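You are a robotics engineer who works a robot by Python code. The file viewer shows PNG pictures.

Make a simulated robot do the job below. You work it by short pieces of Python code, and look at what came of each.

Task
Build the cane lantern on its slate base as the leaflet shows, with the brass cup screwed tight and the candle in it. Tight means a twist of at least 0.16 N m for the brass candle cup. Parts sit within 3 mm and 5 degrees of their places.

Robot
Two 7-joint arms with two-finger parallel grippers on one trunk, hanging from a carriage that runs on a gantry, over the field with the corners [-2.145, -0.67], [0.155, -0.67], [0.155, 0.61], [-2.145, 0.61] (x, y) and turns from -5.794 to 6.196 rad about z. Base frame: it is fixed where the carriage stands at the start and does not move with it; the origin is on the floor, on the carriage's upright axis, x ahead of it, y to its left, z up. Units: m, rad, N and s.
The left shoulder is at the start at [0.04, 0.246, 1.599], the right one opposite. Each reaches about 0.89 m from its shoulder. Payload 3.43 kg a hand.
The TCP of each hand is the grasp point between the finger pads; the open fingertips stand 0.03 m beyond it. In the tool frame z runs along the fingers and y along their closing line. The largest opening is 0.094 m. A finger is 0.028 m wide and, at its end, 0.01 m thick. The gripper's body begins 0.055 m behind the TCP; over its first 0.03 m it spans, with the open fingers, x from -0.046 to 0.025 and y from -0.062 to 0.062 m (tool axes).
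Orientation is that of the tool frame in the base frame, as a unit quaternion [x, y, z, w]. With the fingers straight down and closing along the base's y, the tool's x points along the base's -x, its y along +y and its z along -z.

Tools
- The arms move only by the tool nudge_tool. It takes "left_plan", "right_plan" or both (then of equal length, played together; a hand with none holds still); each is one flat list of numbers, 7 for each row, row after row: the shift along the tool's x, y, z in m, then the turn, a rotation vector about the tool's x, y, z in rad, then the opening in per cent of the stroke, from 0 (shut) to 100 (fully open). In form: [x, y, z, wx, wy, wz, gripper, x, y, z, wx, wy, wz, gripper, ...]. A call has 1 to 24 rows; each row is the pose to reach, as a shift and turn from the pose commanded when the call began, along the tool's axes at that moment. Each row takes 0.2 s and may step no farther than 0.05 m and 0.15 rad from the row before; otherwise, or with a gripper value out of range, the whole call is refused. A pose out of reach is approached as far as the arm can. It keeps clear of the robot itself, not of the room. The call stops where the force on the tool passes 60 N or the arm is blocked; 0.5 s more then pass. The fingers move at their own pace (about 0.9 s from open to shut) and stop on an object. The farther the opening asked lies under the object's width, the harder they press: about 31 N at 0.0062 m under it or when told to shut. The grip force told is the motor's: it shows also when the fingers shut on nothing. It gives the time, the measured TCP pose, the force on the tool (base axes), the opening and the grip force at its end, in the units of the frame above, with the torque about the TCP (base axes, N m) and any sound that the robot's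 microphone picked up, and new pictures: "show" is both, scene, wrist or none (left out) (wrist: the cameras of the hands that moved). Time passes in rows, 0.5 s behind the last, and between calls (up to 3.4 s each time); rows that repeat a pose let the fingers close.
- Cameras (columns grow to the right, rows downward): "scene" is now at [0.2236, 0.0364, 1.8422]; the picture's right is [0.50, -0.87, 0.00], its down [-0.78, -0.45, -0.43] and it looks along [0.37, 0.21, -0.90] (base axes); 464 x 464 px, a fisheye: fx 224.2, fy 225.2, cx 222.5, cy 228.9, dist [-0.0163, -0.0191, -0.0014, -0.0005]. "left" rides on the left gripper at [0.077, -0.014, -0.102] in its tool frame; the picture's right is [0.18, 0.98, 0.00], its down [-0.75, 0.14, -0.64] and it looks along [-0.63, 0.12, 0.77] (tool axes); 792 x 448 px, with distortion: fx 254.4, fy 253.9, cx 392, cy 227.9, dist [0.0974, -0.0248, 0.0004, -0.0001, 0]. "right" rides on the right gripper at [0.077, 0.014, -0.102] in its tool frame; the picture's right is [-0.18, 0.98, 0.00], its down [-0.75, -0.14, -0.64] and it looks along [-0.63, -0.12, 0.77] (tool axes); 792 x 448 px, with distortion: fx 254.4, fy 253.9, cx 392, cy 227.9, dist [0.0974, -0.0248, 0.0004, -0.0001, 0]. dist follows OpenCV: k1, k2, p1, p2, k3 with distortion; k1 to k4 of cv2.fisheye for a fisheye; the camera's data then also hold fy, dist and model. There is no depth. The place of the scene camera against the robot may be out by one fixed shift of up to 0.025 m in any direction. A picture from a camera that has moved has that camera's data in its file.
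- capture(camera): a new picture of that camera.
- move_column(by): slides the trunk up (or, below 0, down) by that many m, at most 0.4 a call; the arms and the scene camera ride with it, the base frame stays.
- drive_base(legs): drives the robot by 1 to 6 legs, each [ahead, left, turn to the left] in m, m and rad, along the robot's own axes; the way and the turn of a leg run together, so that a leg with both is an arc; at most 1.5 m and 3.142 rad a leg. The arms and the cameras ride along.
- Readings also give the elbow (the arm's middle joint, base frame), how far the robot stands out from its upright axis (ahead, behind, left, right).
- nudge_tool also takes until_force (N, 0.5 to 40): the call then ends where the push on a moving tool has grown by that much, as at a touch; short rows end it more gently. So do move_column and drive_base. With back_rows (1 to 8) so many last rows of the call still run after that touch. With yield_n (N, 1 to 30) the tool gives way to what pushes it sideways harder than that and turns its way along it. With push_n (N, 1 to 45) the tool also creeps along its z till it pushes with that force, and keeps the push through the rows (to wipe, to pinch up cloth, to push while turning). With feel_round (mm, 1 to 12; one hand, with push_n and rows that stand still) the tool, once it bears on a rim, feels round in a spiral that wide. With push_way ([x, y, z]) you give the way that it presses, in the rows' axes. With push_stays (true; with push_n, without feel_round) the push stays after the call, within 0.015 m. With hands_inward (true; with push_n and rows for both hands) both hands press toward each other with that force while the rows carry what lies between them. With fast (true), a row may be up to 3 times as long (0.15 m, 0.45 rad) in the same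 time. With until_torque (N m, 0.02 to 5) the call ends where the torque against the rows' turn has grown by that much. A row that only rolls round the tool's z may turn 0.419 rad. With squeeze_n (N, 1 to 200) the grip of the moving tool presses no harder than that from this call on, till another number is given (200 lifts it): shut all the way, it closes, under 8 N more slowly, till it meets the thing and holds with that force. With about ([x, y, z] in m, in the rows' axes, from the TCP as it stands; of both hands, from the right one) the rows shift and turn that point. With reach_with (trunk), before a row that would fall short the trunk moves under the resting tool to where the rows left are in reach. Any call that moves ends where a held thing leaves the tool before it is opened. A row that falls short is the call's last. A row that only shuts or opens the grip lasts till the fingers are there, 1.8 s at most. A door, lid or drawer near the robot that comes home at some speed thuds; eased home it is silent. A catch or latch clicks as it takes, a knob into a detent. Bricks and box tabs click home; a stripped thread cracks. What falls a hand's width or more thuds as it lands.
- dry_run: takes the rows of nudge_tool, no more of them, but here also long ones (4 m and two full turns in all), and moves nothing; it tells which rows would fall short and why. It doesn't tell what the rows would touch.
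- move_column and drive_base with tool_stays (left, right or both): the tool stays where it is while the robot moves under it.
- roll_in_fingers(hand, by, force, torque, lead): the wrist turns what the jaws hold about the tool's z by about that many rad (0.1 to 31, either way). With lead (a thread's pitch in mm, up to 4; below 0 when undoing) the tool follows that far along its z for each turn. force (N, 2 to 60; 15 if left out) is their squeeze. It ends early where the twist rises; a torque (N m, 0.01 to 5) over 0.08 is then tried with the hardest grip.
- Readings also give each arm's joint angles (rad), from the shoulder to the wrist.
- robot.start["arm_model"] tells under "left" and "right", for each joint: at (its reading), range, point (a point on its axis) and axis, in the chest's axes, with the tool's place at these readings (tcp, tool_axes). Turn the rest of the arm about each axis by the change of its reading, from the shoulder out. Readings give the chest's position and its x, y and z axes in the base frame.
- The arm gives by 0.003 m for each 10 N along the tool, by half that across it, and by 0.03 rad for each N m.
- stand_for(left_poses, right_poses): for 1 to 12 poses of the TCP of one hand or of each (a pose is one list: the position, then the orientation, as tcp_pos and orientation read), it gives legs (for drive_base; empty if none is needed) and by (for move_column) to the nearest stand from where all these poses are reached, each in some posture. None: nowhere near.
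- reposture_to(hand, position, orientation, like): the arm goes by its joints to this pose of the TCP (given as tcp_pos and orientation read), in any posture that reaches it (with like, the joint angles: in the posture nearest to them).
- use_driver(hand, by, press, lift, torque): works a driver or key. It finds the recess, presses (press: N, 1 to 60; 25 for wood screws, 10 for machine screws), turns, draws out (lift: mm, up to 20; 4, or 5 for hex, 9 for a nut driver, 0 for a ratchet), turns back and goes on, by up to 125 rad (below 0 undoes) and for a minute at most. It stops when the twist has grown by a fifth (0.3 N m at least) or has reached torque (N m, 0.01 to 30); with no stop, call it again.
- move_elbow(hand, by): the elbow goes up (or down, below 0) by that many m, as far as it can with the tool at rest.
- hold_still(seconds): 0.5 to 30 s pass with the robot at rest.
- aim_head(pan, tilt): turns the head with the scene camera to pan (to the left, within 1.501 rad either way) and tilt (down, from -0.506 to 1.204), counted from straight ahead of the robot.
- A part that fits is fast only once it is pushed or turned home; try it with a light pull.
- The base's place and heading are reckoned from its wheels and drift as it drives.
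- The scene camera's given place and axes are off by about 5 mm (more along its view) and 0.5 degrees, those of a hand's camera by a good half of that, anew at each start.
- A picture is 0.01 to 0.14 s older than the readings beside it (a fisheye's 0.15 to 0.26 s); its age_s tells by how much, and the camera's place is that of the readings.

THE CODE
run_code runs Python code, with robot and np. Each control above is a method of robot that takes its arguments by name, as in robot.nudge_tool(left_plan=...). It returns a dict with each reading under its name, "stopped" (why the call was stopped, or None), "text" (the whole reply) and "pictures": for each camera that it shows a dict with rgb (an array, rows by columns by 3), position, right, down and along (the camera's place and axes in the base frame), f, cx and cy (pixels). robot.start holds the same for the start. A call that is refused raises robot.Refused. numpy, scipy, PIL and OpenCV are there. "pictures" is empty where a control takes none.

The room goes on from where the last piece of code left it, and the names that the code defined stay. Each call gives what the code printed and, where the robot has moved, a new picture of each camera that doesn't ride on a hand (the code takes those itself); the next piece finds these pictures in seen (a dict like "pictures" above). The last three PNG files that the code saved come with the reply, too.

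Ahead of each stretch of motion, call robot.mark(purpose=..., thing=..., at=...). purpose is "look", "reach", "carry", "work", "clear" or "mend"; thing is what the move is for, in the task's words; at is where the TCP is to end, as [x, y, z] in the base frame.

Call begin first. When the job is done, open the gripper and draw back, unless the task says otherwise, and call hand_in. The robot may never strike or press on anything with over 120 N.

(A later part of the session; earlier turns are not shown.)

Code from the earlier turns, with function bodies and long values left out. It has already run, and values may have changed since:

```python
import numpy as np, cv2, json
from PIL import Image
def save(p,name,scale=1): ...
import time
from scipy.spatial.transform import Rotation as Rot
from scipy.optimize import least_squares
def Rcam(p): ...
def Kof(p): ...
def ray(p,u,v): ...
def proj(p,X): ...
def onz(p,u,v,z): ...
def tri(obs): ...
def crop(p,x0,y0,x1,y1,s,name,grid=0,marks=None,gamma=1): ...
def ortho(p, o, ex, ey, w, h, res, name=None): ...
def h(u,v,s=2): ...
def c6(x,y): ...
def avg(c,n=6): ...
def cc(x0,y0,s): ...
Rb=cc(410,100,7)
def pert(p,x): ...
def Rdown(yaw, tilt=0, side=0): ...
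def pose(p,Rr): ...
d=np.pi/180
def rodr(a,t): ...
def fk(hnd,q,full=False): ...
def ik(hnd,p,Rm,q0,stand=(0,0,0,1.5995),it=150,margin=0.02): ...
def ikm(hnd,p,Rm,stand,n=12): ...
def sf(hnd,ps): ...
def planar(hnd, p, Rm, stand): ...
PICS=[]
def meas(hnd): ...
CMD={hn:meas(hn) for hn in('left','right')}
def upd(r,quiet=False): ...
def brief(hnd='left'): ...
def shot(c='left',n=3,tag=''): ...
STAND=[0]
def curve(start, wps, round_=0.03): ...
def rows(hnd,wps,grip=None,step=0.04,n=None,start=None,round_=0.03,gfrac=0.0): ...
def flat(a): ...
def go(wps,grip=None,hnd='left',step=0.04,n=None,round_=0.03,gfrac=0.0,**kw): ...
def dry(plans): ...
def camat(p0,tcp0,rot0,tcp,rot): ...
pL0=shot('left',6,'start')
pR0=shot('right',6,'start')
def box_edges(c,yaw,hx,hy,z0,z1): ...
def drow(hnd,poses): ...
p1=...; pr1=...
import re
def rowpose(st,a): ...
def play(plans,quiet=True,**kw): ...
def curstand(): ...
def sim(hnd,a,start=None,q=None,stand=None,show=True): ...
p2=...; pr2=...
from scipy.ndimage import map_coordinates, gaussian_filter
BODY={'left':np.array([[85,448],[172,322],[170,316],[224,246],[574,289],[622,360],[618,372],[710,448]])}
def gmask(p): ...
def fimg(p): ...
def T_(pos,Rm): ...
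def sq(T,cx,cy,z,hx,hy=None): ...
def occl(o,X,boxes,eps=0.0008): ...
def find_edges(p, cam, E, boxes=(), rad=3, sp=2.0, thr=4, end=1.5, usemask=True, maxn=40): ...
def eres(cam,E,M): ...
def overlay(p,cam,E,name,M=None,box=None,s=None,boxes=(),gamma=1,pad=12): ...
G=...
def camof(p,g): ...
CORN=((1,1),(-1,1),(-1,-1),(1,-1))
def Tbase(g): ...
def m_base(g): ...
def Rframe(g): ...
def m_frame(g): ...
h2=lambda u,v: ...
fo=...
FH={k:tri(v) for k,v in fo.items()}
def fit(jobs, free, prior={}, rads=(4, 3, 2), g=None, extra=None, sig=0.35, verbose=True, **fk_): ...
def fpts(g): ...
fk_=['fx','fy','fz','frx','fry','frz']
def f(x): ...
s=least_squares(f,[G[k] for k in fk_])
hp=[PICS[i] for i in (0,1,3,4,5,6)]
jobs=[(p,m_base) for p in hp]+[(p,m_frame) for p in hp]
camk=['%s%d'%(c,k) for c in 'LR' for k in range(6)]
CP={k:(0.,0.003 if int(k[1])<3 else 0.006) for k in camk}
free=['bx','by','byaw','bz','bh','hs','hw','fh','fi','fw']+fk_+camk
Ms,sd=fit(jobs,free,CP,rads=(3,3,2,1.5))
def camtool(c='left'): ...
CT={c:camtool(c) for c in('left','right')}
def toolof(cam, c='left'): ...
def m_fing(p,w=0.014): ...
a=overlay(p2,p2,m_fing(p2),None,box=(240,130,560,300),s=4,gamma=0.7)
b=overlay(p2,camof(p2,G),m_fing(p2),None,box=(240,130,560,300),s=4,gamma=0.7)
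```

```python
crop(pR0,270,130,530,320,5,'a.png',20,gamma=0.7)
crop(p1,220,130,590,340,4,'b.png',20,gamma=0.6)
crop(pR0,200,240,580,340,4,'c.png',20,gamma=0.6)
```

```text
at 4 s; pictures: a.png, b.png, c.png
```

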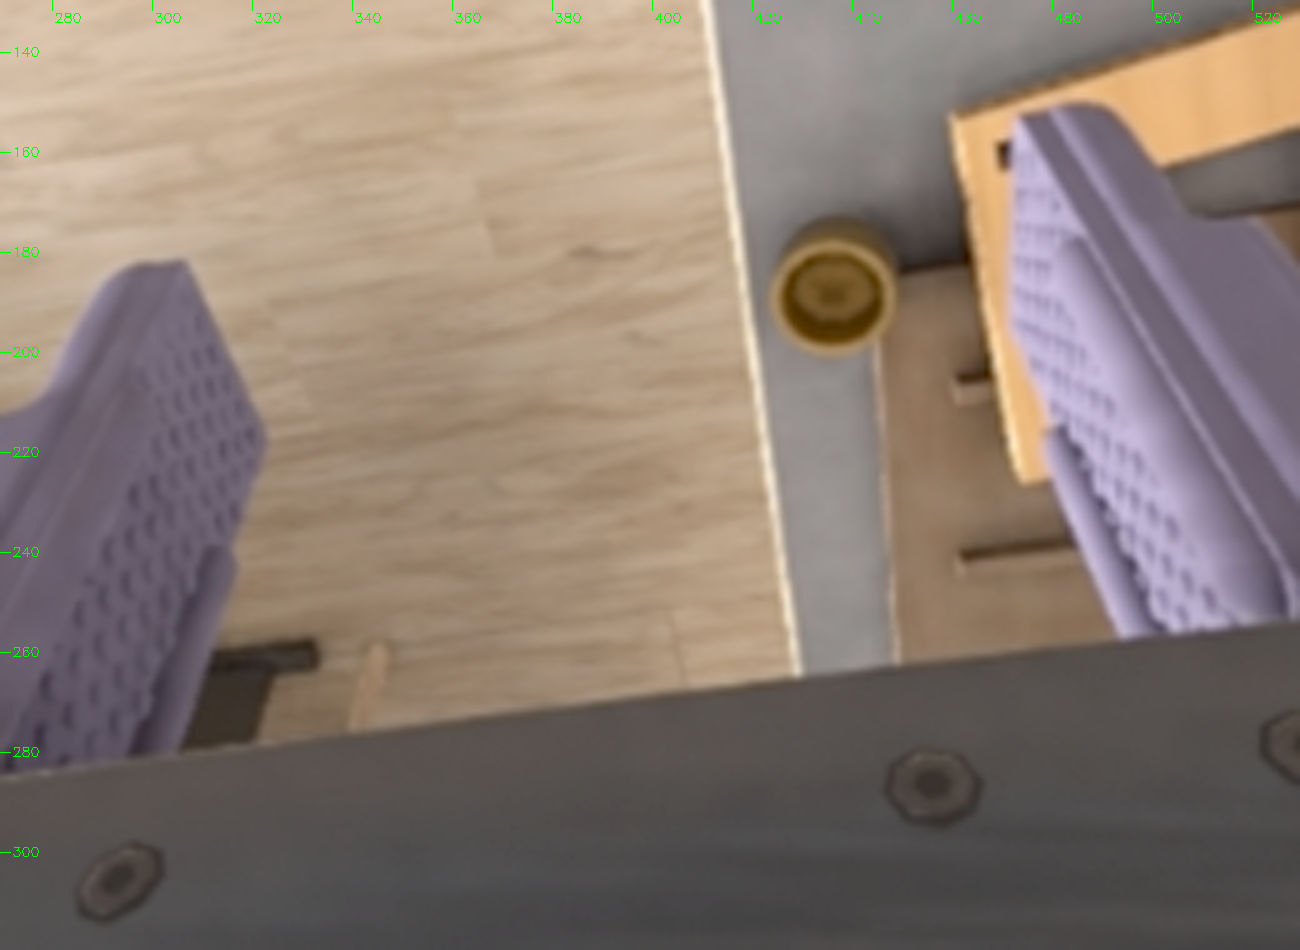

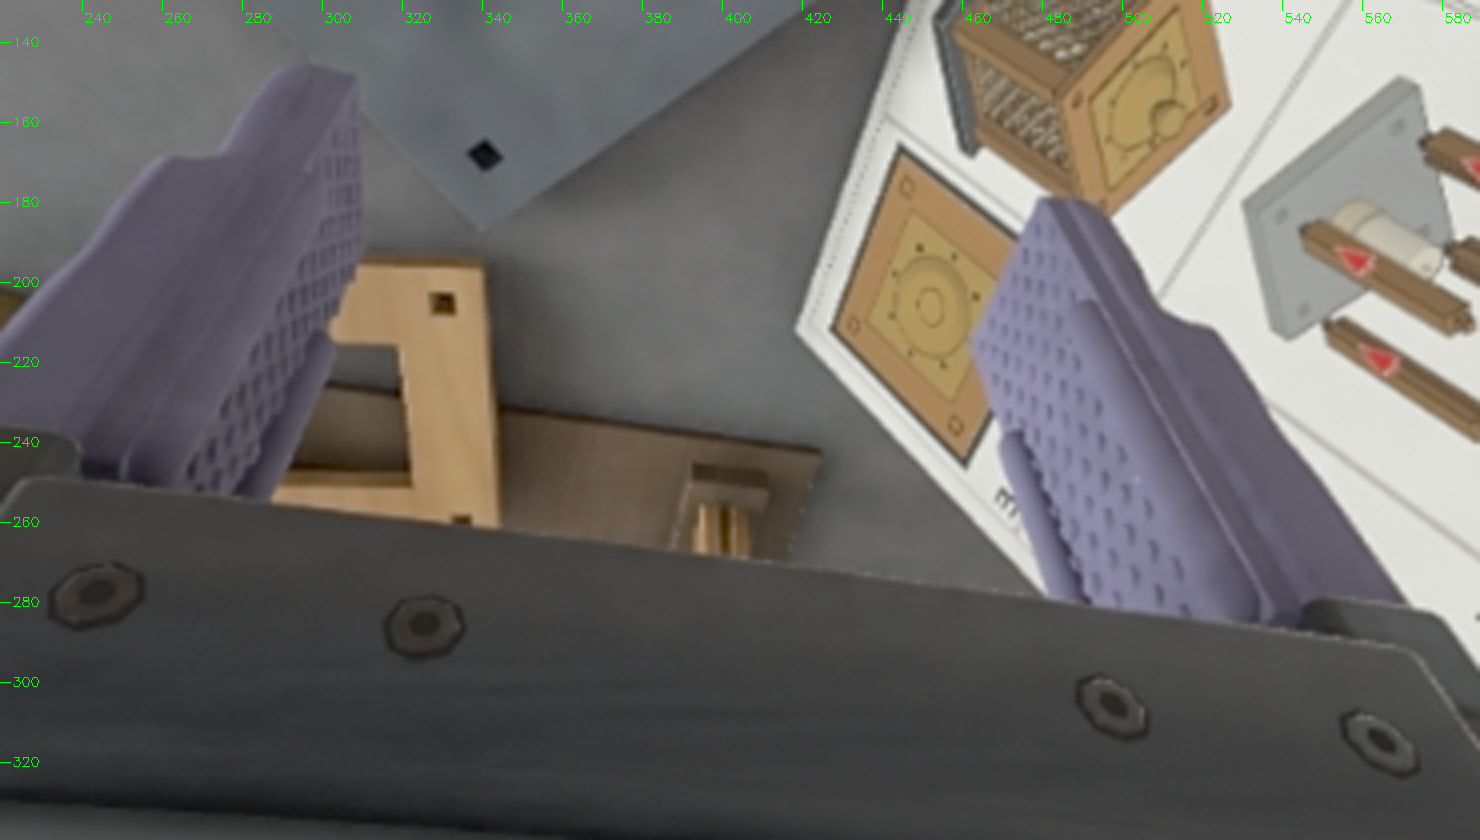

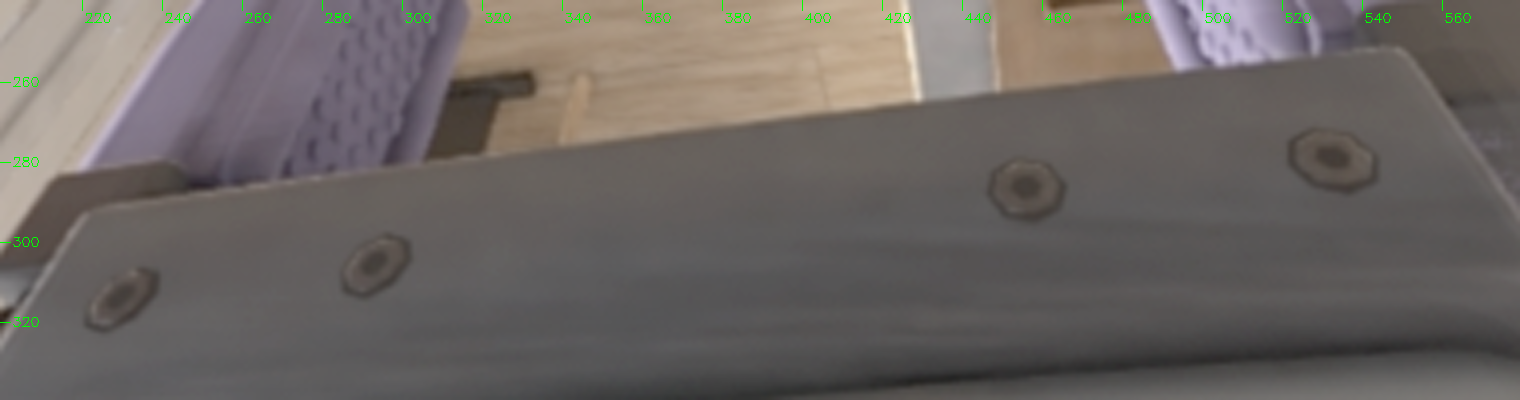

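```python
def pool_CT():
    ts=[];Rs=[]; Mi=np.diag([1,-1,1.]); Mc=np.diag([-1,1,1.]); seen_=set()
    for p in PICS:
        if p['cam']=='scene': continue
        key=(p['cam'],tuple(p['tcp']))
        if key in seen_: continue
        seen_.add(key)
        t=p['rot'].inv().apply(p['position']-p['tcp']); Rm=p['rot'].inv().as_matrix()@Rcam(p)
        if p['cam']=='right': t=Mi@t; Rm=Mi@Rm@Mc
        ts.append(t);Rs.append(Rot.from_matrix(Rm))
    t=np.mean(ts,0); Rm=Rot.concatenate(Rs).mean(); print('CT',t,np.std(ts,0),len(ts),Rm.as_matrix().T.round(4).tolist())
    t=np.clip(t,[0.0765,-0.0145,-0.1025],[0.0775,-0.0135,-0.1015])
    CT['left']=(t,Rm); CT['right']=(Mi@t,Rot.from_matrix(Mi@Rm.as_matrix()@Mc))
pool_CT()
def camT(c,g):
    # corrected camera in the tool frame
    t,Rm=CT[c]; x=np.array([g['%s%d'%(c[0].upper(),k)] for k in range(6)]); Rm=Rm.as_matrix()
    q={k:pL0[k] for k in('f','fy','cx','cy','dist','model')}; q['position']=t+Rm@x[:3]; q['right'],q['down'],q['along']=(Rm@Rot.from_rotvec(x[3:]).as_matrix()).T
    return q
b4=cc(220,130,4); c4=cc(200,240,4); a5=cc(270,130,5); o4=cc(240,130,4)
SCR={'left':[b4(97,595),b4(425,625),b4(1113,706),b4(1381,742)],'right':[c4(121,298),c4(375,265),c4(1025,187),c4(1332,157)]}
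TIP=[('left',0.0942,[o4(276,74),o4(281,258),o4(960,196),o4(889,342)]),('left',0.071,[o4(368,93),o4(361,268),o4(880,183),o4(822,332)]),
     ('right',0.0939,[a5(187,259),a5(268,436),a5(1014,118),a5(1010,325)])]
G.update(kx=0.025,kz=-0.06,ky1=0.02,ky2=0.04,tw=0.0145,tz=0.03,to=0.)
def hand_res(g):
    r=[]
    for c in SCR:
        X=[[g['kx'],y,g['kz']] for y in(-g['ky2'],-g['ky1'],g['ky1'],g['ky2'])]
        r+=list(((proj(camT(c,g),X)-SCR[c])/0.3).ravel())
    for c,op,uv in TIP:
        y=op/2+g['to']; X=[[g['tw'],-y,g['tz']],[-g['tw'],-y,g['tz']],[g['tw'],y,g['tz']],[-g['tw'],y,g['tz']]]
        r+=list(((proj(camT(c,g),X)-uv)/0.6).ravel())
    return r
handk=['kx','kz','ky1','ky2','tw','tz','to']
HP=dict(CP); HP.update(kx=(0.025,0.004),tz=(0.03,0.0007),to=(0.,0.0005),tw=(0.014,0.001))
def f(x):
    g=dict(G); g.update(zip(camk+handk,x)); return np.r_[hand_res(g),[(g[k]-m)/s for k,(m,s) in HP.items()]]
s=least_squares(f,[0]*12+[G[k] for k in handk],x_scale=0.001); print(dict(zip(camk+handk,s.x.round(4).tolist())),s.cost,np.sqrt(np.diag(np.linalg.inv(s.jac.T@s.jac))).round(4)); print(s.fun.round(1))
G.update(zip(handk,s.x[12:]))
Ms,sd=fit(jobs,free+handk,HP,rads=(2,2,1.5),extra=hand_res); print(np.round(hand_res(G),1))
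```

```text
CT [ 0.0775 -0.0142 -0.1012] [0.0008 0.0011 0.0008] 6 [[0.1839, 0.9829, 0.0], [-0.7542, 0.1411, -0.6413], [-0.6304, 0.1179, 0.7673]]
{'L0': -0.0011, 'L1': 0.0007, 'L2': 0.0023, 'L3': 0.0007, 'L4': 0.0014, 'L5': 0.0012, 'R0': 0.0005, 'R1': -0.0003, 'R2': -0.0014, 'R3': -0.0004, 'R4': 0.0025, 'R5': 0.0007, 'kx': 0.0252, 'kz': -0.0634, 'ky1': 0.021, 'ky2': 0.0383, 'tw': 0.0135, 'tz': 0.03, 'to': 0.0002} 11.41856426869733 [0.0004 0.0007 0.0012 0.0041 0.0025 0.0012 0.0004 0.0007 0.0013 0.0041 0.0025 0.0014 0.0008 0.0011 0.0003 0.0006 0.0002 0.0007 0.0004]
[-0.  -0.1 -0.2  0.8 -0.1 -0.2  0.2 -0.6 -0.4  0.3  0.3 -0.7  0.4  0.2 -0.5  0.2  0.2  1.2  0.4 -2.5 -0.2 -0.1  0.4  1.4 -0.2  0.3  0.6 -1.4  0.3 -0.  -1.1
  1.2 -0.4 -0.2  0.6  1.3  0.5 -1.1 -0.1  0.3 -0.4  0.2  0.8  0.1  0.2  0.2  0.2 -0.1 -0.5 -0.1  0.4  0.1  0.  -0.   0.5 -0.5]
bx=0.4243(0.0002) by=0.2625(0.0002) byaw=-0.7576(0.0010) bz=0.8472(0.0004) bh=0.0841(0.0001) hs=0.0604(0.0001) hw=0.0051(0.0001) fh=0.0772(0.0001) fi=0.0393(0.0001) fw=0.0055(0.0001) fx=0.6563(0.0002) fy=0.1986(0.0003) fz=0.8440(0.0004) frx=-0.0164(0.0020) fry=-0.1343(0.0018) frz=0.1312(0.0011) L0=-0.0011(0.0002) L1=0.0009(0.0004) L2=0.0022(0.0004) L3=0.0064(0.0009) L4=-0.0002(0.0008) L5=-0.0011(0.0005) R0=0.0005(0.0001) R1=-0.0002(0.0004) R2=-0.0015(0.0004) R3=0.0049(0.0007) R4=0.0034(0.0006) R5=0.0032(0.0007) kx=0.0250(0.0004) kz=-0.0631(0.0005) ky1=0.0211(0.0002) ky2=0.0385(0.0004) tw=0.0136(0.0001) tz=0.0313(0.0006) to=0.0006(0.0002)
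res [(0, 170, 0.15), (1, 108, 0.24), (3, 164, 0.28), (4, 179, 0.21), (5, 1, 0.54), (6, 98, 0.38), (0, 33, 0.27), (1, 165, 0.25), (3, 67, 0.21), (4, 138, 0.14), (5, 378, 0.15), (6, 100, 0.24)]
[ 0.1 -1.9 -0.5 -0.  -0.5  1.   0.5  1.5 -0.1  2.1  0.8  0.2  0.4 -0.8 -1.1 -1.6  1.3  1.1  1.2 -2.6  0.5  0.4  1.   1.9  0.5  0.3  1.1 -1.5  1.3  0.5 -0.2
  1.7 -0.9  0.3  0.1  1.8 -0.5 -1.3 -0.7  0.1]
at 4 s; pictures: none, as the robot has not moved
```

```python
def leg(x,y,th):
    x0,y0,t0,_=curstand(); dv=rodr([0,0,1],-t0)[:2,:2]@[x-x0,y-y0]; a=th-t0
    M=np.eye(2) if abs(a)<1e-6 else np.array([[np.sin(a),-(1-np.cos(a))],[1-np.cos(a),np.sin(a)]])/a
    v=np.linalg.solve(M,dv); return [float(v[0]),float(v[1]),float(a)]
def camtcp(c='left'):
    p=robot.capture(camera=c)['pictures'][c]; return toolof(p,c)
def after_base(r,old):
    upd(r,True); new=curstand()
    extra=[l for l in r['text'].split('\n') if not l.startswith(('time','left_','right_','stands out','chest','head pan','left joints allow','right joints allow'))]
    print('\n'.join(extra)); print('stand',np.round(new,4),new[2]/d)
    Rz=Rot.from_euler('z',new[2]-old[2])
    for hn in CMD:
        p,Rm=CMD[hn]; CMD[hn]=(Rz.apply(p-[old[0],old[1],old[3]])+[new[0],new[1],new[3]],Rz*Rm)
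    brief('left'); print('cmd-meas',CMD['left'][0]-meas('left')[0])
def drive(x,y,th):
    old=curstand(); l=leg(x,y,th); print('leg',np.round(l,4)); r=robot.drive_base(legs=[l]); STAND[0]+=1; after_base(r,old); return r
def column(z):
    old=curstand(); r=robot.move_column(by=float(z-old[3])); after_base(r,old); return r
robot.mark(purpose='reach',thing='brass candle cup',at=[0.645,0.06,0.86])
drive(0.152,0.22,-30*d)
p3=shot('left',5,'over cup'); pr3=shot('right',3); save(p3,'b.png',2); save(pr3,'c.png',2)
```

```text
leg [ 0.0913  0.2543 -0.5236]
trunk travel left (down, up): [-0.752, 0.029]
robot x, y, heading: [0.1537, 0.2217, -0.516]
stand [ 0.1542  0.2224 -0.5145  1.5989] -29.479792753717525
t 6.3 stopped None tcp [0.6498 0.0684 1.0625] yaw -89.19 z [ 0.  0. -1.] F [-0.5, -0.1, 0.0] M [-0.01, 0.02, -0.01] open 0.071 0.1 q [ 0.29 -0.07 -0.23  1.27 -0.28 -1.57 -0.52]
cmd-meas [-0.0002 -0.0026 -0.0031]
at 6 s; pictures: scene, b.png, c.png
```

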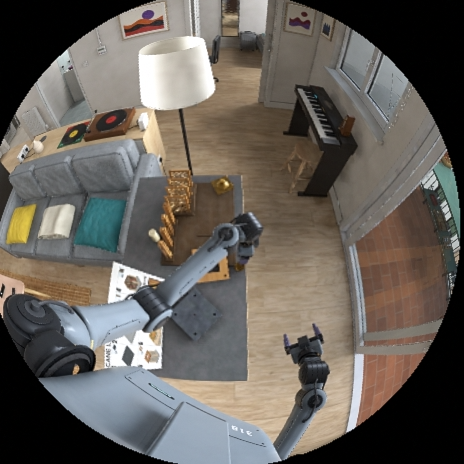

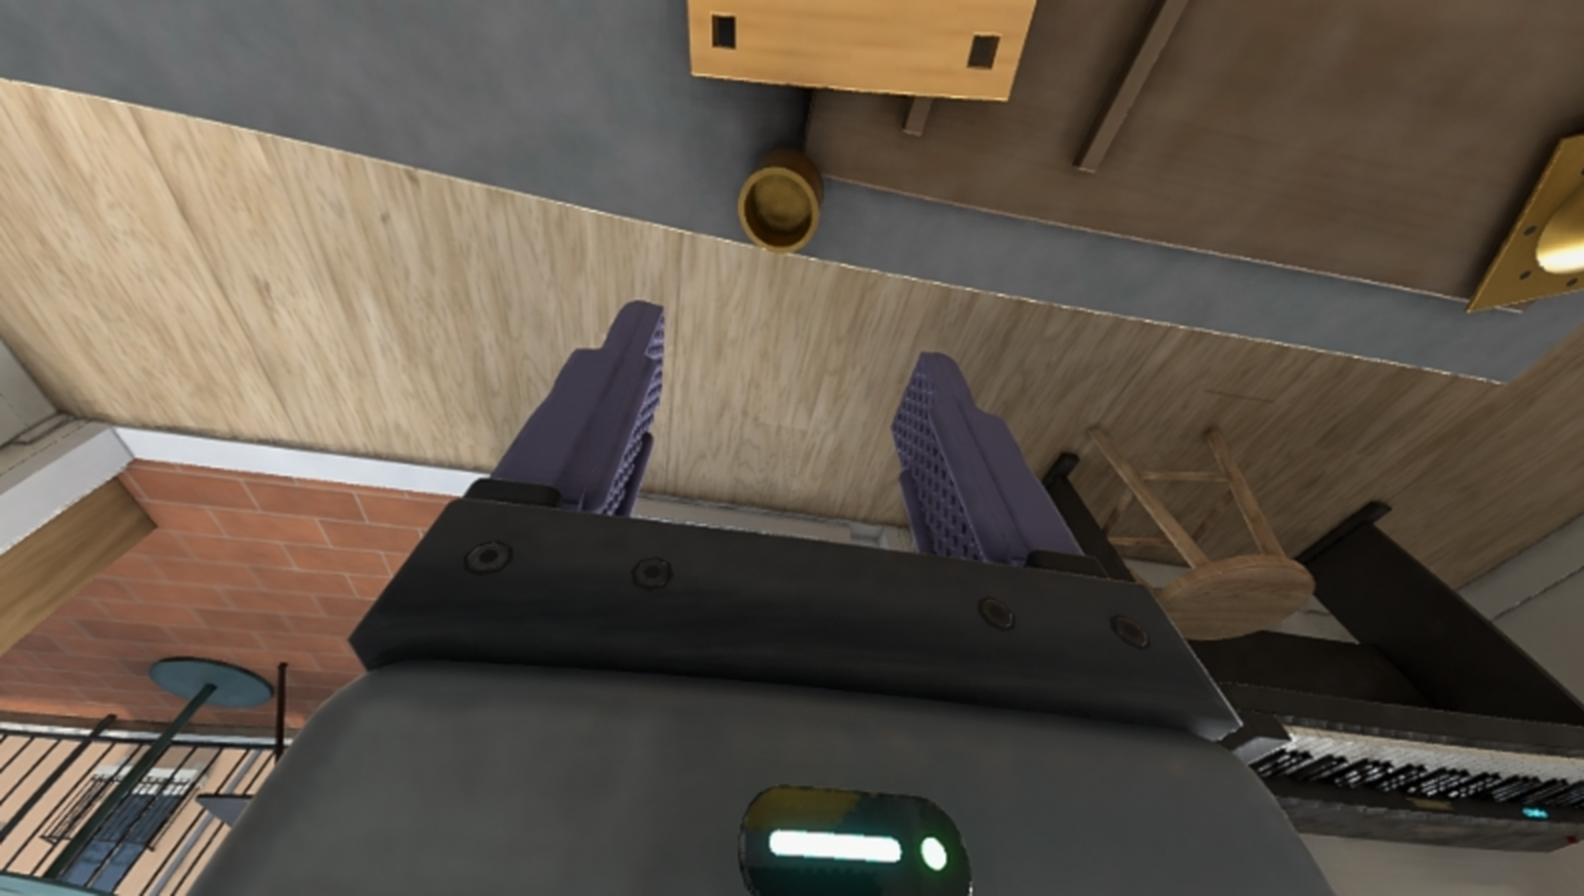

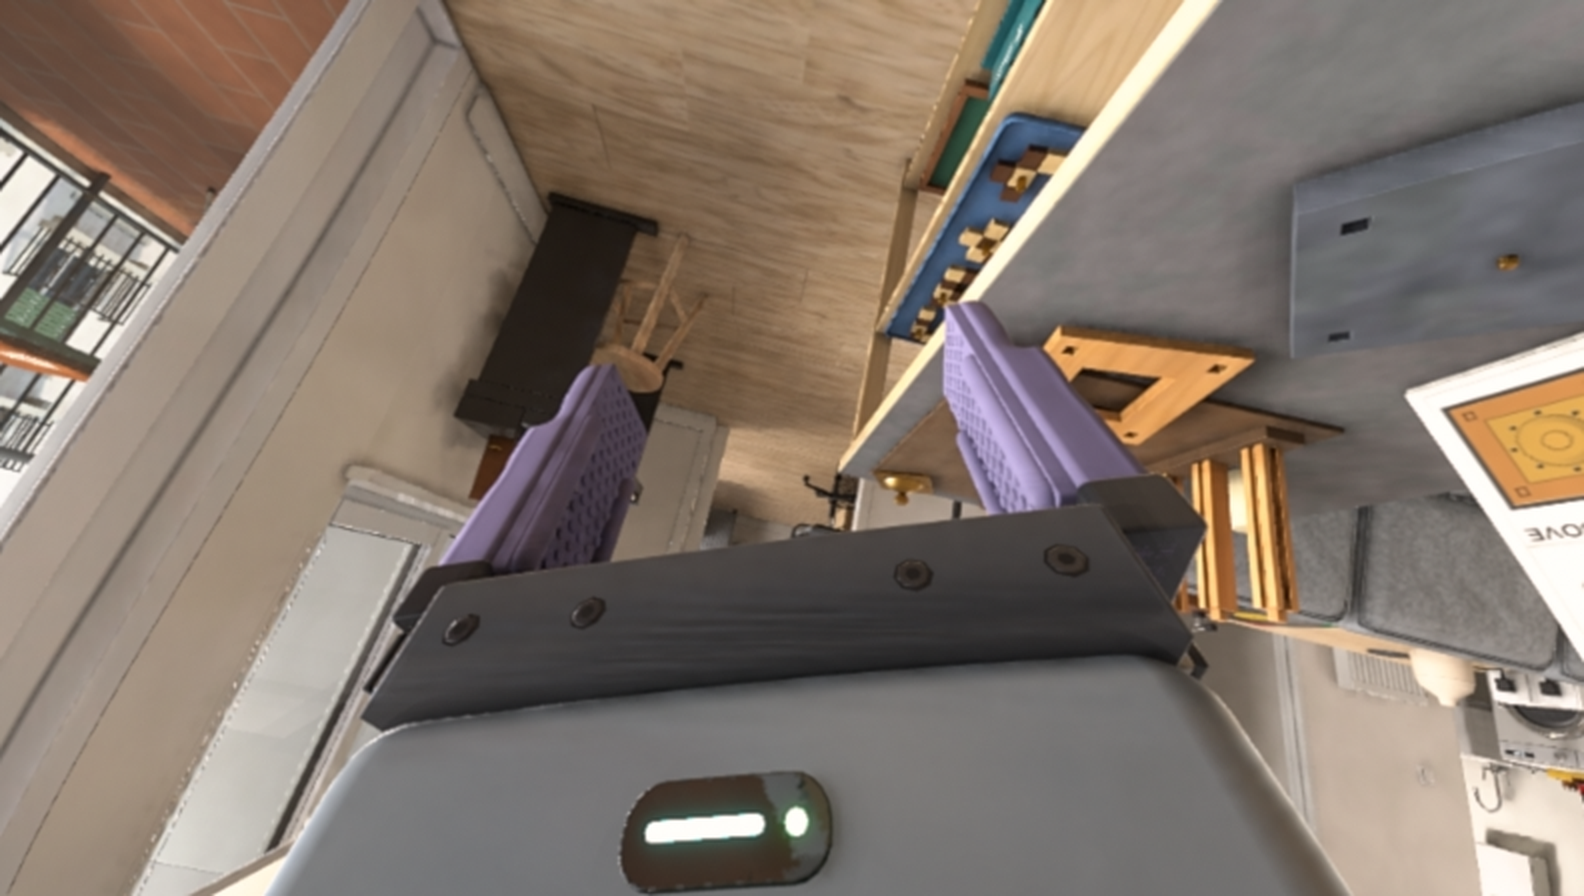

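```python
column(1.499)
p4=shot('left',5,'over cup low'); pr4=shot('right',3); ps4=shot('scene',5); save(p4,'b.png',2); save(pr4,'c.png',2)
print(toolof(p3)[0],toolof(p4)[0],CMD['left'][0])
```

```text
trunk travel left (down, up): [-0.652, 0.129]
robot x, y, heading: [0.1541, 0.2221, -0.516]
stand [ 0.1537  0.2213 -0.515   1.5004] -29.50538333440197
t 8.1 stopped None tcp [0.6504 0.0665 0.9619] yaw -89.19 z [ 0.0014  0.0014 -1.    ] F [-0.4, 0.9, -0.3] M [0.03, 0.0, 0.0] open 0.071 0.1 q [ 0.29 -0.07 -0.23  1.27 -0.26 -1.57 -0.54]
cmd-meas [-0.0014 -0.002  -0.001 ]
[0.6492 0.0681 1.0629] [0.651  0.0671 0.9614] [0.649  0.0645 0.9609]
at 8 s; pictures: scene, b.png, c.png
```

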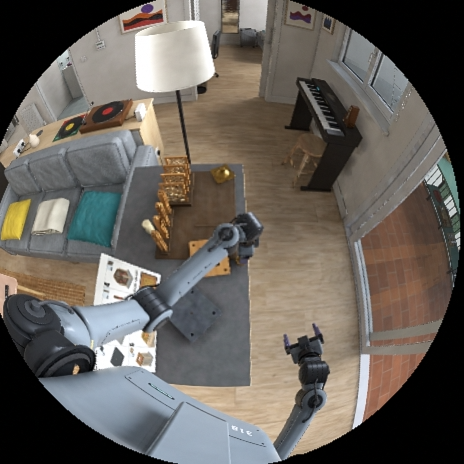

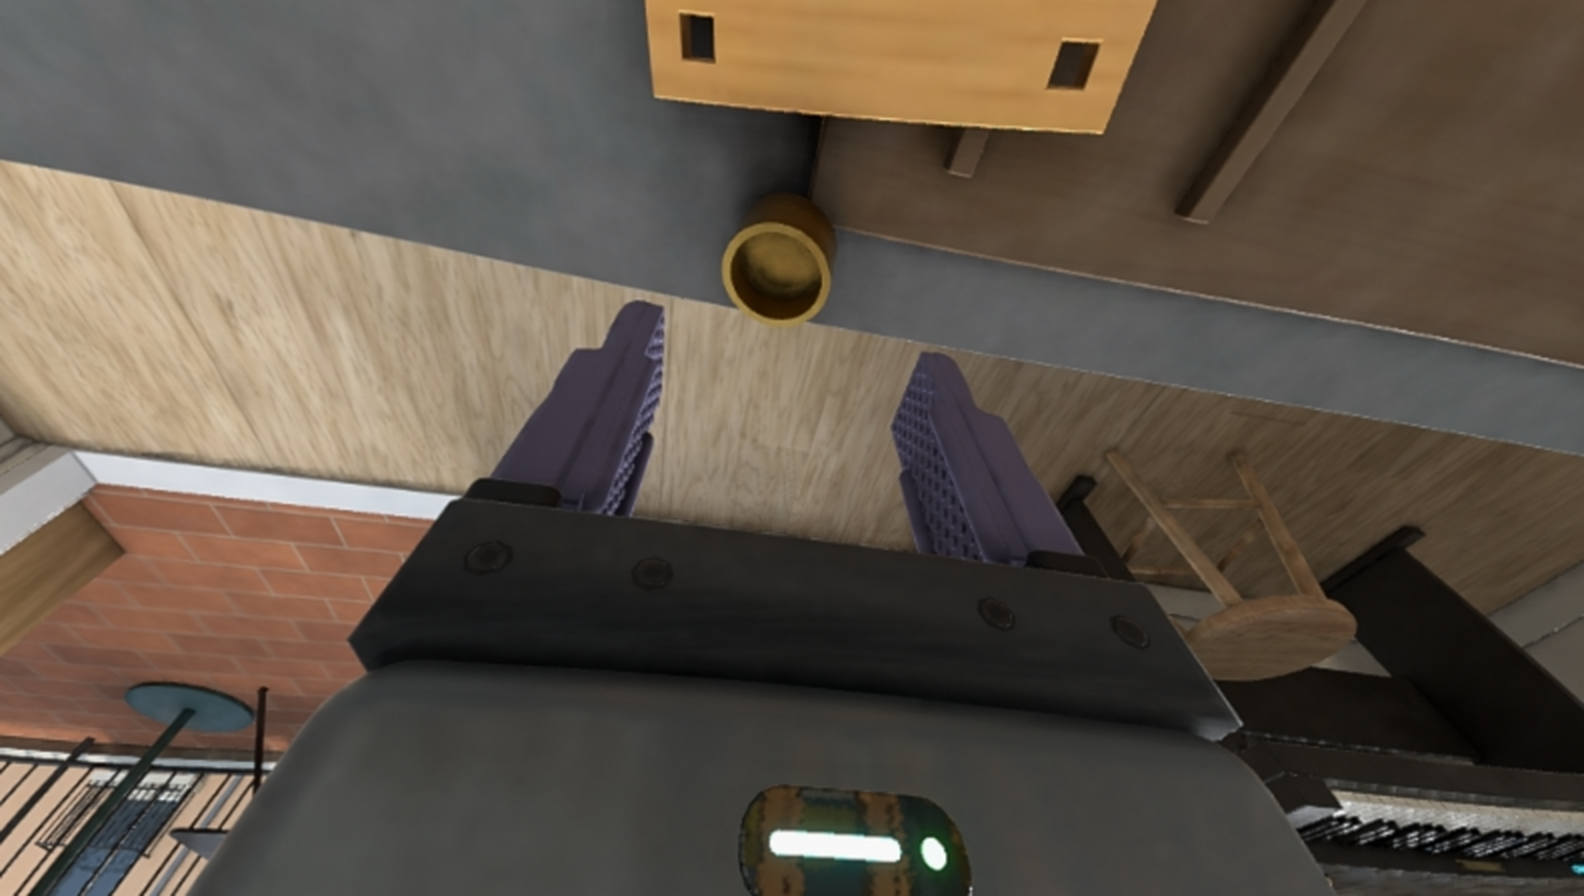

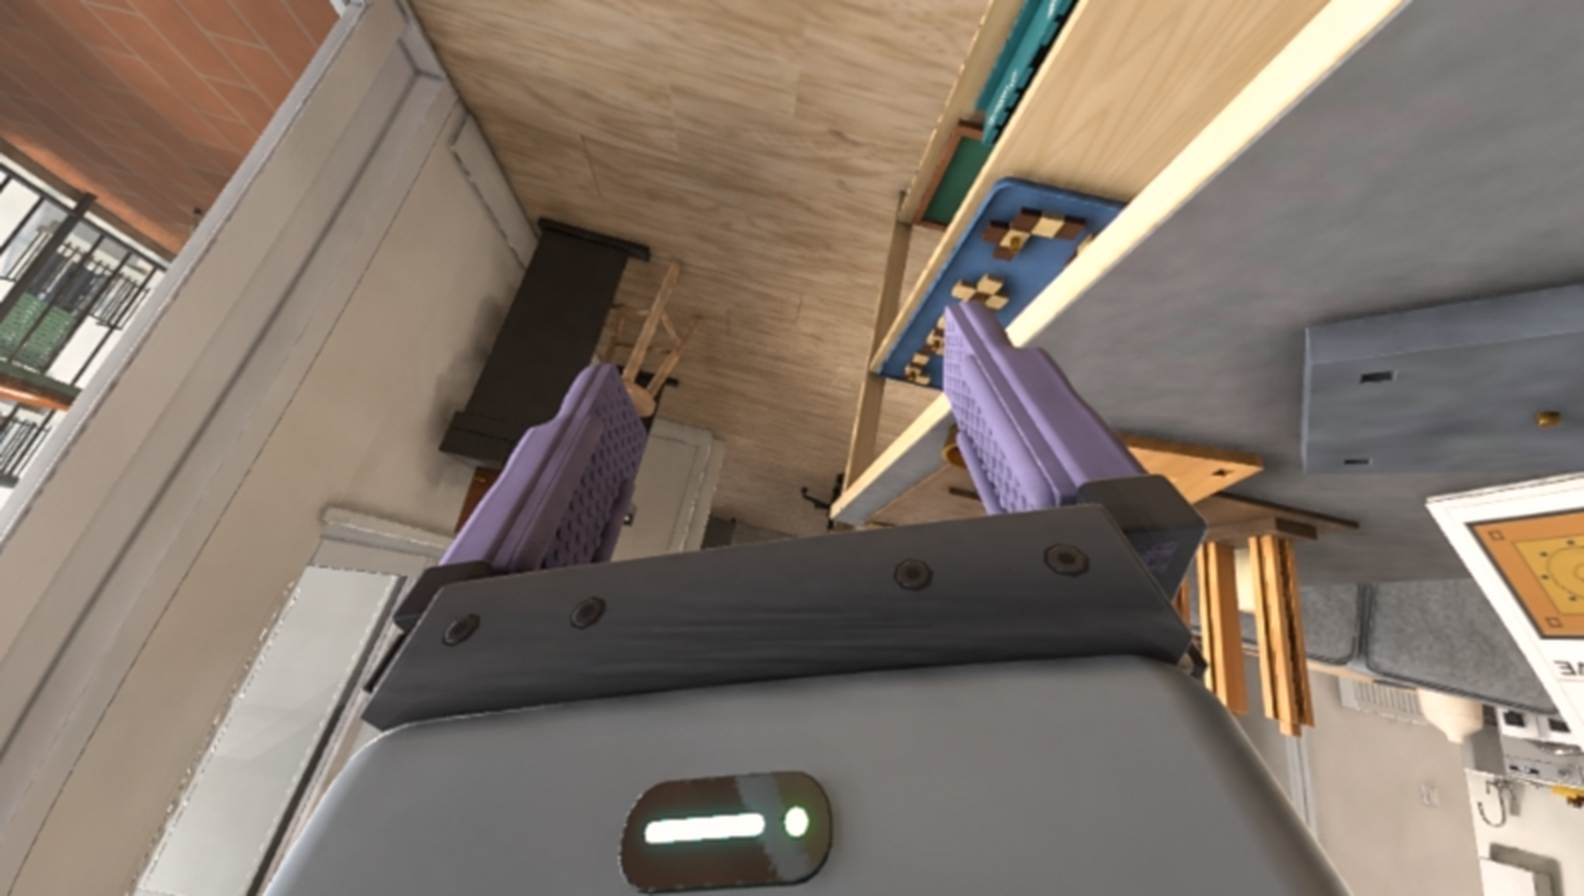

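```python
def circ(T,r,z,n=24,a0=0,a1=2*np.pi):
    a=np.linspace(a0,a1,n+1); k=1/np.cos((a1-a0)/n/2)**0.67
    V=T(np.c_[r*k*np.cos(a),r*k*np.sin(a),np.full(n+1,z)]); return [(V[i],V[i+1]) for i in range(n)]
G.update(cx=0.645,cy=0.06,cz=0.853,cr=0.0225,ci=0.019,tabz=0.826,taby=0.036,tabyaw=0.,s1x=0.,s1y=0.,s1t=0.)
def m_cup(g):
    T=T_(np.array([g['cx'],g['cy'],g['cz']]),np.eye(3)); return circ(T,g['cr'],0,16)+circ(T,g['ci'],0,16)
def m_tab(g):
    return [(np.array([x,g['taby']+g['tabyaw']*(x-0.6),g['tabz']]),np.array([x+0.15,g['taby']+g['tabyaw']*(x+0.15-0.6),g['tabz']])) for x in(0.3,0.45,0.7,0.85)]
def addpose(ps,st=0.0008,sr=0.0015):
    ks=[];pr={}
    for p in ps:
        for k in range(6):
            n='p%d_%d'%(p['id'],k); G.setdefault(n,0.); ks.append(n); pr[n]=(0.,st if k<3 else sr)
    return ks,pr
X,e=tri([(camof(p3,G),*h2(779,209)),(camof(p4,G),*h2(777,274))]); print(X,e)
X2,e=tri([(camof(pR0,G),*Rb(186,626)),(camof(pr1,G),*h2(840,325))]); print(X2,e)
# stand offset from frame holes
def f(x):
    g=dict(G); g.update(s1x=x[0],s1y=x[1],s1t=x[2]); X=fpts(g); T=Tbase(g); s=g['hs']
    return np.r_[proj(camof(p3,g),X['nr'])-h2(724,31),proj(camof(p3,g),X['fr'])-h2(983,50),proj(camof(p4,g),X['nr'])-h2(697,37),proj(camof(p4,g),X['fr'])-h2(1074,64),
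      proj(camof(pr3,g),X['nl'])-h2(1215,369),proj(camof(pr3,g),T([s,-s,0]))-h2(1354,227),proj(camof(pr3,g),T([s,s,0]))-h2(1339,336)]
s=least_squares(f,[0,0,0.]); print(s.x,s.fun.round(1)); G.update(s1x=s.x[0],s1y=s.x[1],s1t=s.x[2])
X,e=tri([(camof(p3,G),*h2(779,209)),(camof(p4,G),*h2(777,274)),(camof(pR0,G),*Rb(186,626)),(camof(pr1,G),*h2(840,325))]); print(X,e); G.update(cx=X[0],cy=X[1],cz=X[2])
hp=[p for p in PICS if p['cam']!='scene']
pk,pp=addpose(hp)
jobs=[(p,m_base) for p in (pL0,pR0,p1,pr1,pr2,pr3,pr4)]+[(p,m_frame) for p in (pL0,pR0,p1,pr1,p2,p3,p4,pr3)]+[(p,m_cup) for p in (pR0,pr1,p2,p3,p4)]
free=['bx','by','byaw','bz','bh','hs','hw','fh','fi','fw']+fk_+camk+handk+['cx','cy','cz','cr','ci','s1x','s1y','s1t']+pk
t0=time.time(); Ms,sd=fit(jobs,free,{**HP,**pp},rads=(2.5,2,1.5),extra=hand_res); print(time.time()-t0)
for p in hp: print(p['id'],np.round([G['p%d_%d'%(p['id'],k)]*1000 for k in range(6)],1))
overlay(p4,camof(p4,G),m_cup(G)+m_frame(G),'a.png',np.r_[Ms[13],Ms[19]],box=(310,0,600,180)); overlay(pr4,camof(pr4,G),m_base(G),'b.png',Ms[6],box=(630,130,792,260))
```

```text
[0.646  0.0666 0.8522] [1.0, 1.0]
[0.6435 0.0629 0.848 ] [0.8, 0.8]
[-0.0016 -0.0002 -0.0027] [ 1.2  0.8  0.1  1.2 -1.3 -1.4 -0.8 -1.   0.  -0.3 -1.1  0.6 -0.9  0.4]
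[0.6442 0.0637 0.8468] [1.3, 0.8, 1.3, 0.5]
bx=0.4257(0.0006) by=0.2637(0.0005) byaw=-0.7576(0.0013) bz=0.8467(0.0008) bh=0.0843(0.0002) hs=0.0608(0.0001) hw=0.0051(0.0001) fh=0.0778(0.0002) fi=0.0397(0.0001) fw=0.0056(0.0000) fx=0.6581(0.0007) fy=0.1991(0.0006) fz=0.8451(0.0008) frx=-0.0149(0.0020) fry=-0.1373(0.0018) frz=0.1321(0.0016) L0=-0.0016(0.0002) L1=0.0013(0.0005) L2=0.0007(0.0009) L3=0.0025(0.0014) L4=0.0047(0.0013) L5=0.0010(0.0009) R0=0.0009(0.0002) R1=0.0002(0.0004) R2=-0.0031(0.0009) R3=0.0010(0.0012) R4=0.0008(0.0011) R5=0.0007(0.0009) kx=0.0246(0.0005) kz=-0.0640(0.0008) ky1=0.0215(0.0002) ky2=0.0392(0.0004) tw=0.0137(0.0001) tz=0.0299(0.0006) to=0.0007(0.0003) cx=0.6462(0.0007) cy=0.0642(0.0006) cz=0.8496(0.0008) cr=0.0230(0.0001) ci=0.0198(0.0001) s1x=-0.0008(0.0008) s1y=0.0006(0.0008) s1t=-0.0050(0.0013)
res [(0, 169, 0.11), (1, 108, 0.21), (3, 164, 0.14), (4, 180, 0.19), (6, 97, 0.19), (9, 93, 0.2), (11, 85, 0.23), (0, 34, 0.11), (1, 176, 0.12), (3, 68, 0.12), (4, 140, 0.13), (5, 353, 0.1), (8, 108, 0.07), (10, 134, 0.09), (9, 151, 0.22), (1, 54, 0.68), (4, 38, 0.4), (5, 40, 0.53), (8, 93, 0.32), (10, 120, 0.43)]
66.41550135612488
0 [ 0.2  0.1 -0.1  0.2 -0.3 -0.3]
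1 [ 0.7  1.3 -0.6  2.2 -0.3  1.1]
3 [ 0.  -0.5 -0.8 -0.5  0.2  0.2]
4 [-0.5 -0.4 -0.1  0.8 -0.2  0.4]
5 [-0.8 -0.4  0.6  0.5 -0.1 -0.6]
6 [ 0.4 -0.2 -0.2 -0.9 -0.2 -1.1]
8 [ 0.9 -0.  -0.8 -0.1 -0.9  0.9]
9 [-0.9  0.1  0.3 -0.7  0.5 -1.2]
10 [-0.3  0.5  1.6  0.1  0.   0.3]
11 [ 0.3 -0.5  0.2 -0.2 -0.8 -0.1]
at 8 s; pictures: a.png, b.png
```

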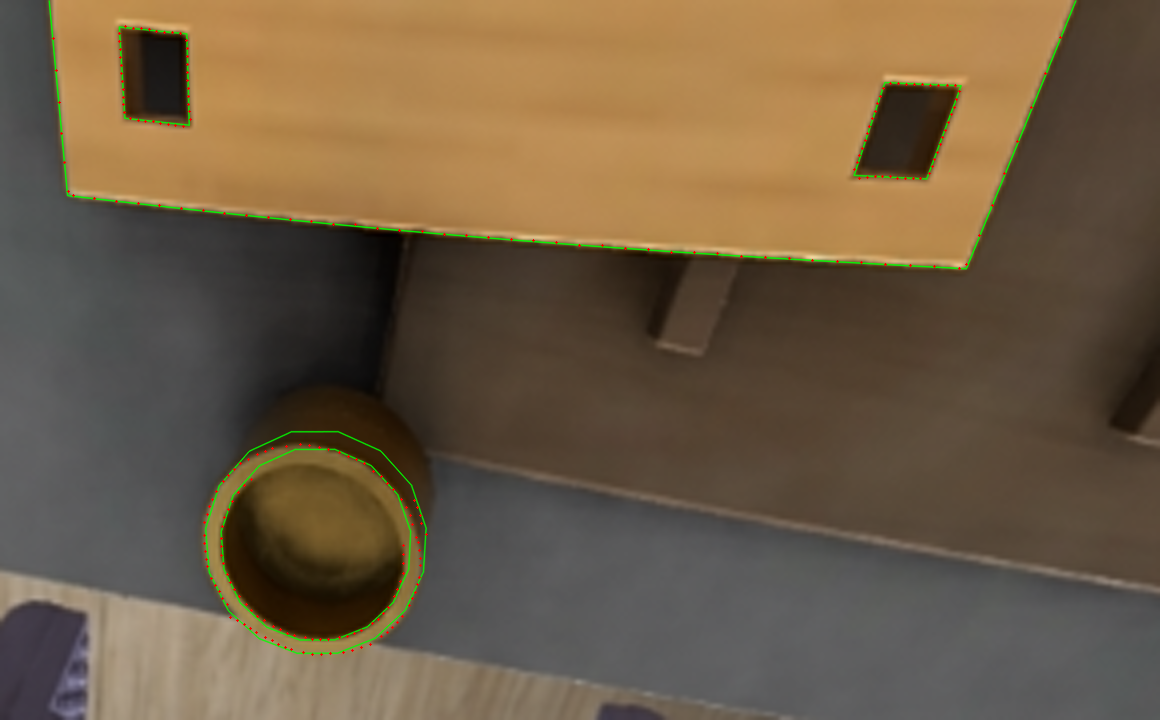

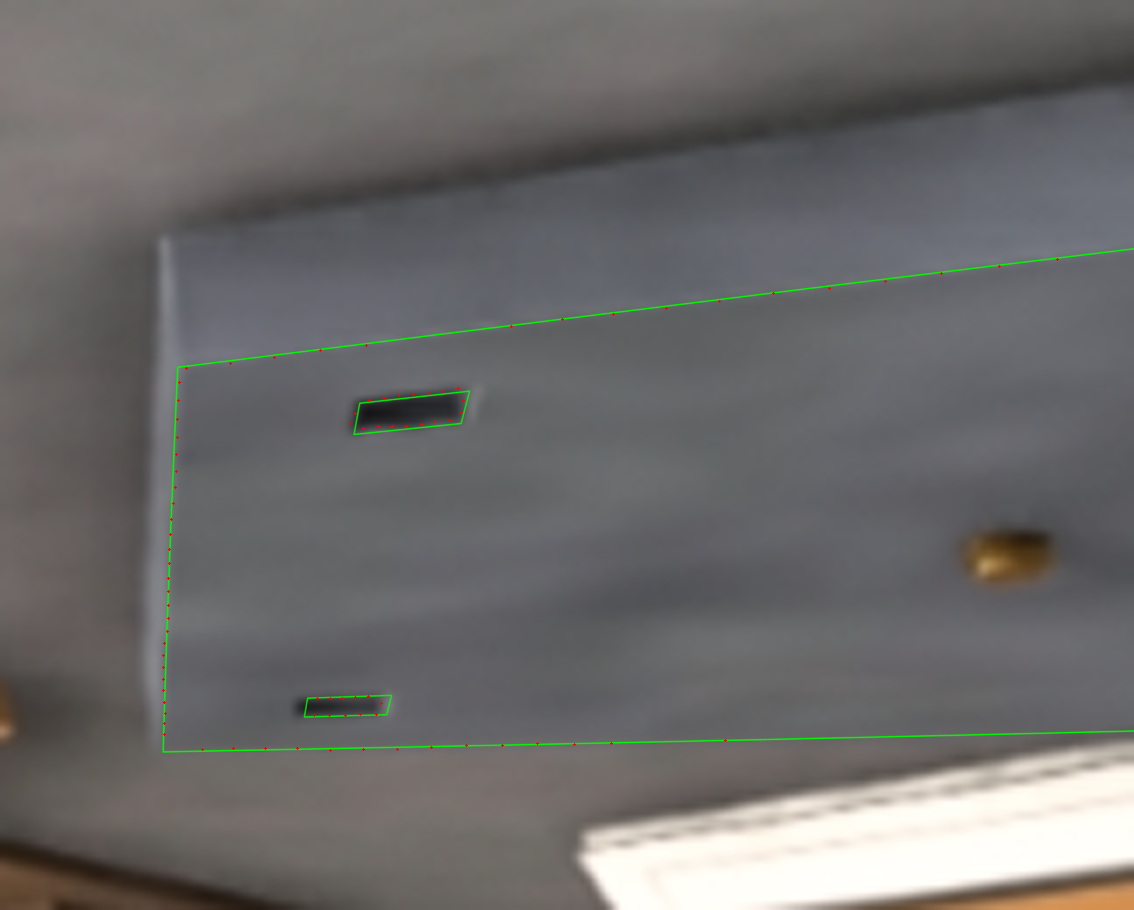

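```python
G.update(crx=0.1,cry=-0.05,ch=0.026,cr=0.0222,ci=0.0185)
def Rcup(g): return Rot.from_rotvec([g['crx'],g['cry'],0]).as_matrix()
def cyl_edges(top,Rm,r,hh,eye,ri=None,bottom=True,n=16):
    T=T_(top,Rm); E=circ(T,r,0,n)
    if ri: E+=circ(T,ri,0,n)
    e=(eye-top)@Rm; a=np.arctan2(e[1],e[0]); b=np.arccos(min(1,r/np.hypot(e[0],e[1])))
    if bottom:
        E+=circ(T,r,-hh,8,a-b,a+b)
        for s in(1,-1): E.append(tuple(T([[r*np.cos(a+s*b),r*np.sin(a+s*b),z] for z in(-0.003,-hh)])))
    return E
def m_cupv(p):
    eye=camof(p,G)['position']
    return lambda g: cyl_edges(np.array([g['cx'],g['cy'],g['cz']]),Rcup(g),g['cr'],g['ch'],eye,g['ci'])
cj=[(p,m_cupv(p)) for p in (pR0,pr1,p2,p3,p4,pr2)]
Ms,sd=fit([(p,lambda g:m_cupv(p4)(g)[:32]) for p,_ in cj],['cx','cy','cz','cr','ci','crx','cry'],{},rads=(2,1.5,1.2,1.2))
Ms,sd=fit(cj,['cx','cy','cz','cr','ci','crx','cry','ch'],{},rads=(1.5,1.2,1.2),thr=3)
ims=[cv2.resize(overlay(p,camof(p,G),mf(G),None,M,gamma=0.6),(500,500)) for (p,mf),M in zip(cj,Ms)]
Image.fromarray(np.vstack([np.hstack(ims[:3]),np.hstack(ims[3:])])).save('a.png')
ax=Rcup(G)[:,2]; print(ax,np.degrees(np.arccos(ax[2])),'bottom',np.array([G['cx'],G['cy'],G['cz']])-ax*G['ch'])
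b7=cc(630,130,7); c=camof(pr4,G); T=Tbase(G)
for t in(0.018,0.02,0.022,0.024): print(t,proj(c,T([G['bh'],-G['bh'],-t])),b7(163,234))
crop(p4,340,50,520,180,8,'b.png',20,gamma=0.6)
```

```text
cx=0.6454(0.0001) cy=0.0632(0.0001) cz=0.8514(0.0002) cr=0.0230(0.0001) ci=0.0194(0.0001) crx=0.1841(0.0076) cry=-0.1447(0.0076)
res [(1, 52, 0.25), (4, 40, 0.49), (5, 41, 0.13), (8, 108, 0.09), (10, 142, 0.11), (6, 30, 0.59)]
cx=0.6454(0.0001) cy=0.0632(0.0001) cz=0.8513(0.0002) cr=0.0230(0.0001) ci=0.0194(0.0001) crx=0.1799(0.0057) cry=-0.1419(0.0046) ch=0.0264(0.0004)
res [(1, 70, 0.23), (4, 53, 0.37), (5, 56, 0.14), (8, 135, 0.1), (10, 178, 0.11), (6, 44, 0.39)]
[-0.1407 -0.1784  0.9739] 13.131189288766498 bottom [0.6491 0.0679 0.8256]
0.018 [653.4998 167.3166] (652.8571428571429, 163.0)
0.02 [653.3515 165.7197] (652.8571428571429, 163.0)
0.022 [653.2045 164.1292] (652.8571428571429, 163.0)
0.024 [653.0589 162.5449] (652.8571428571429, 163.0)
at 8 s; pictures: a.png, b.png
```

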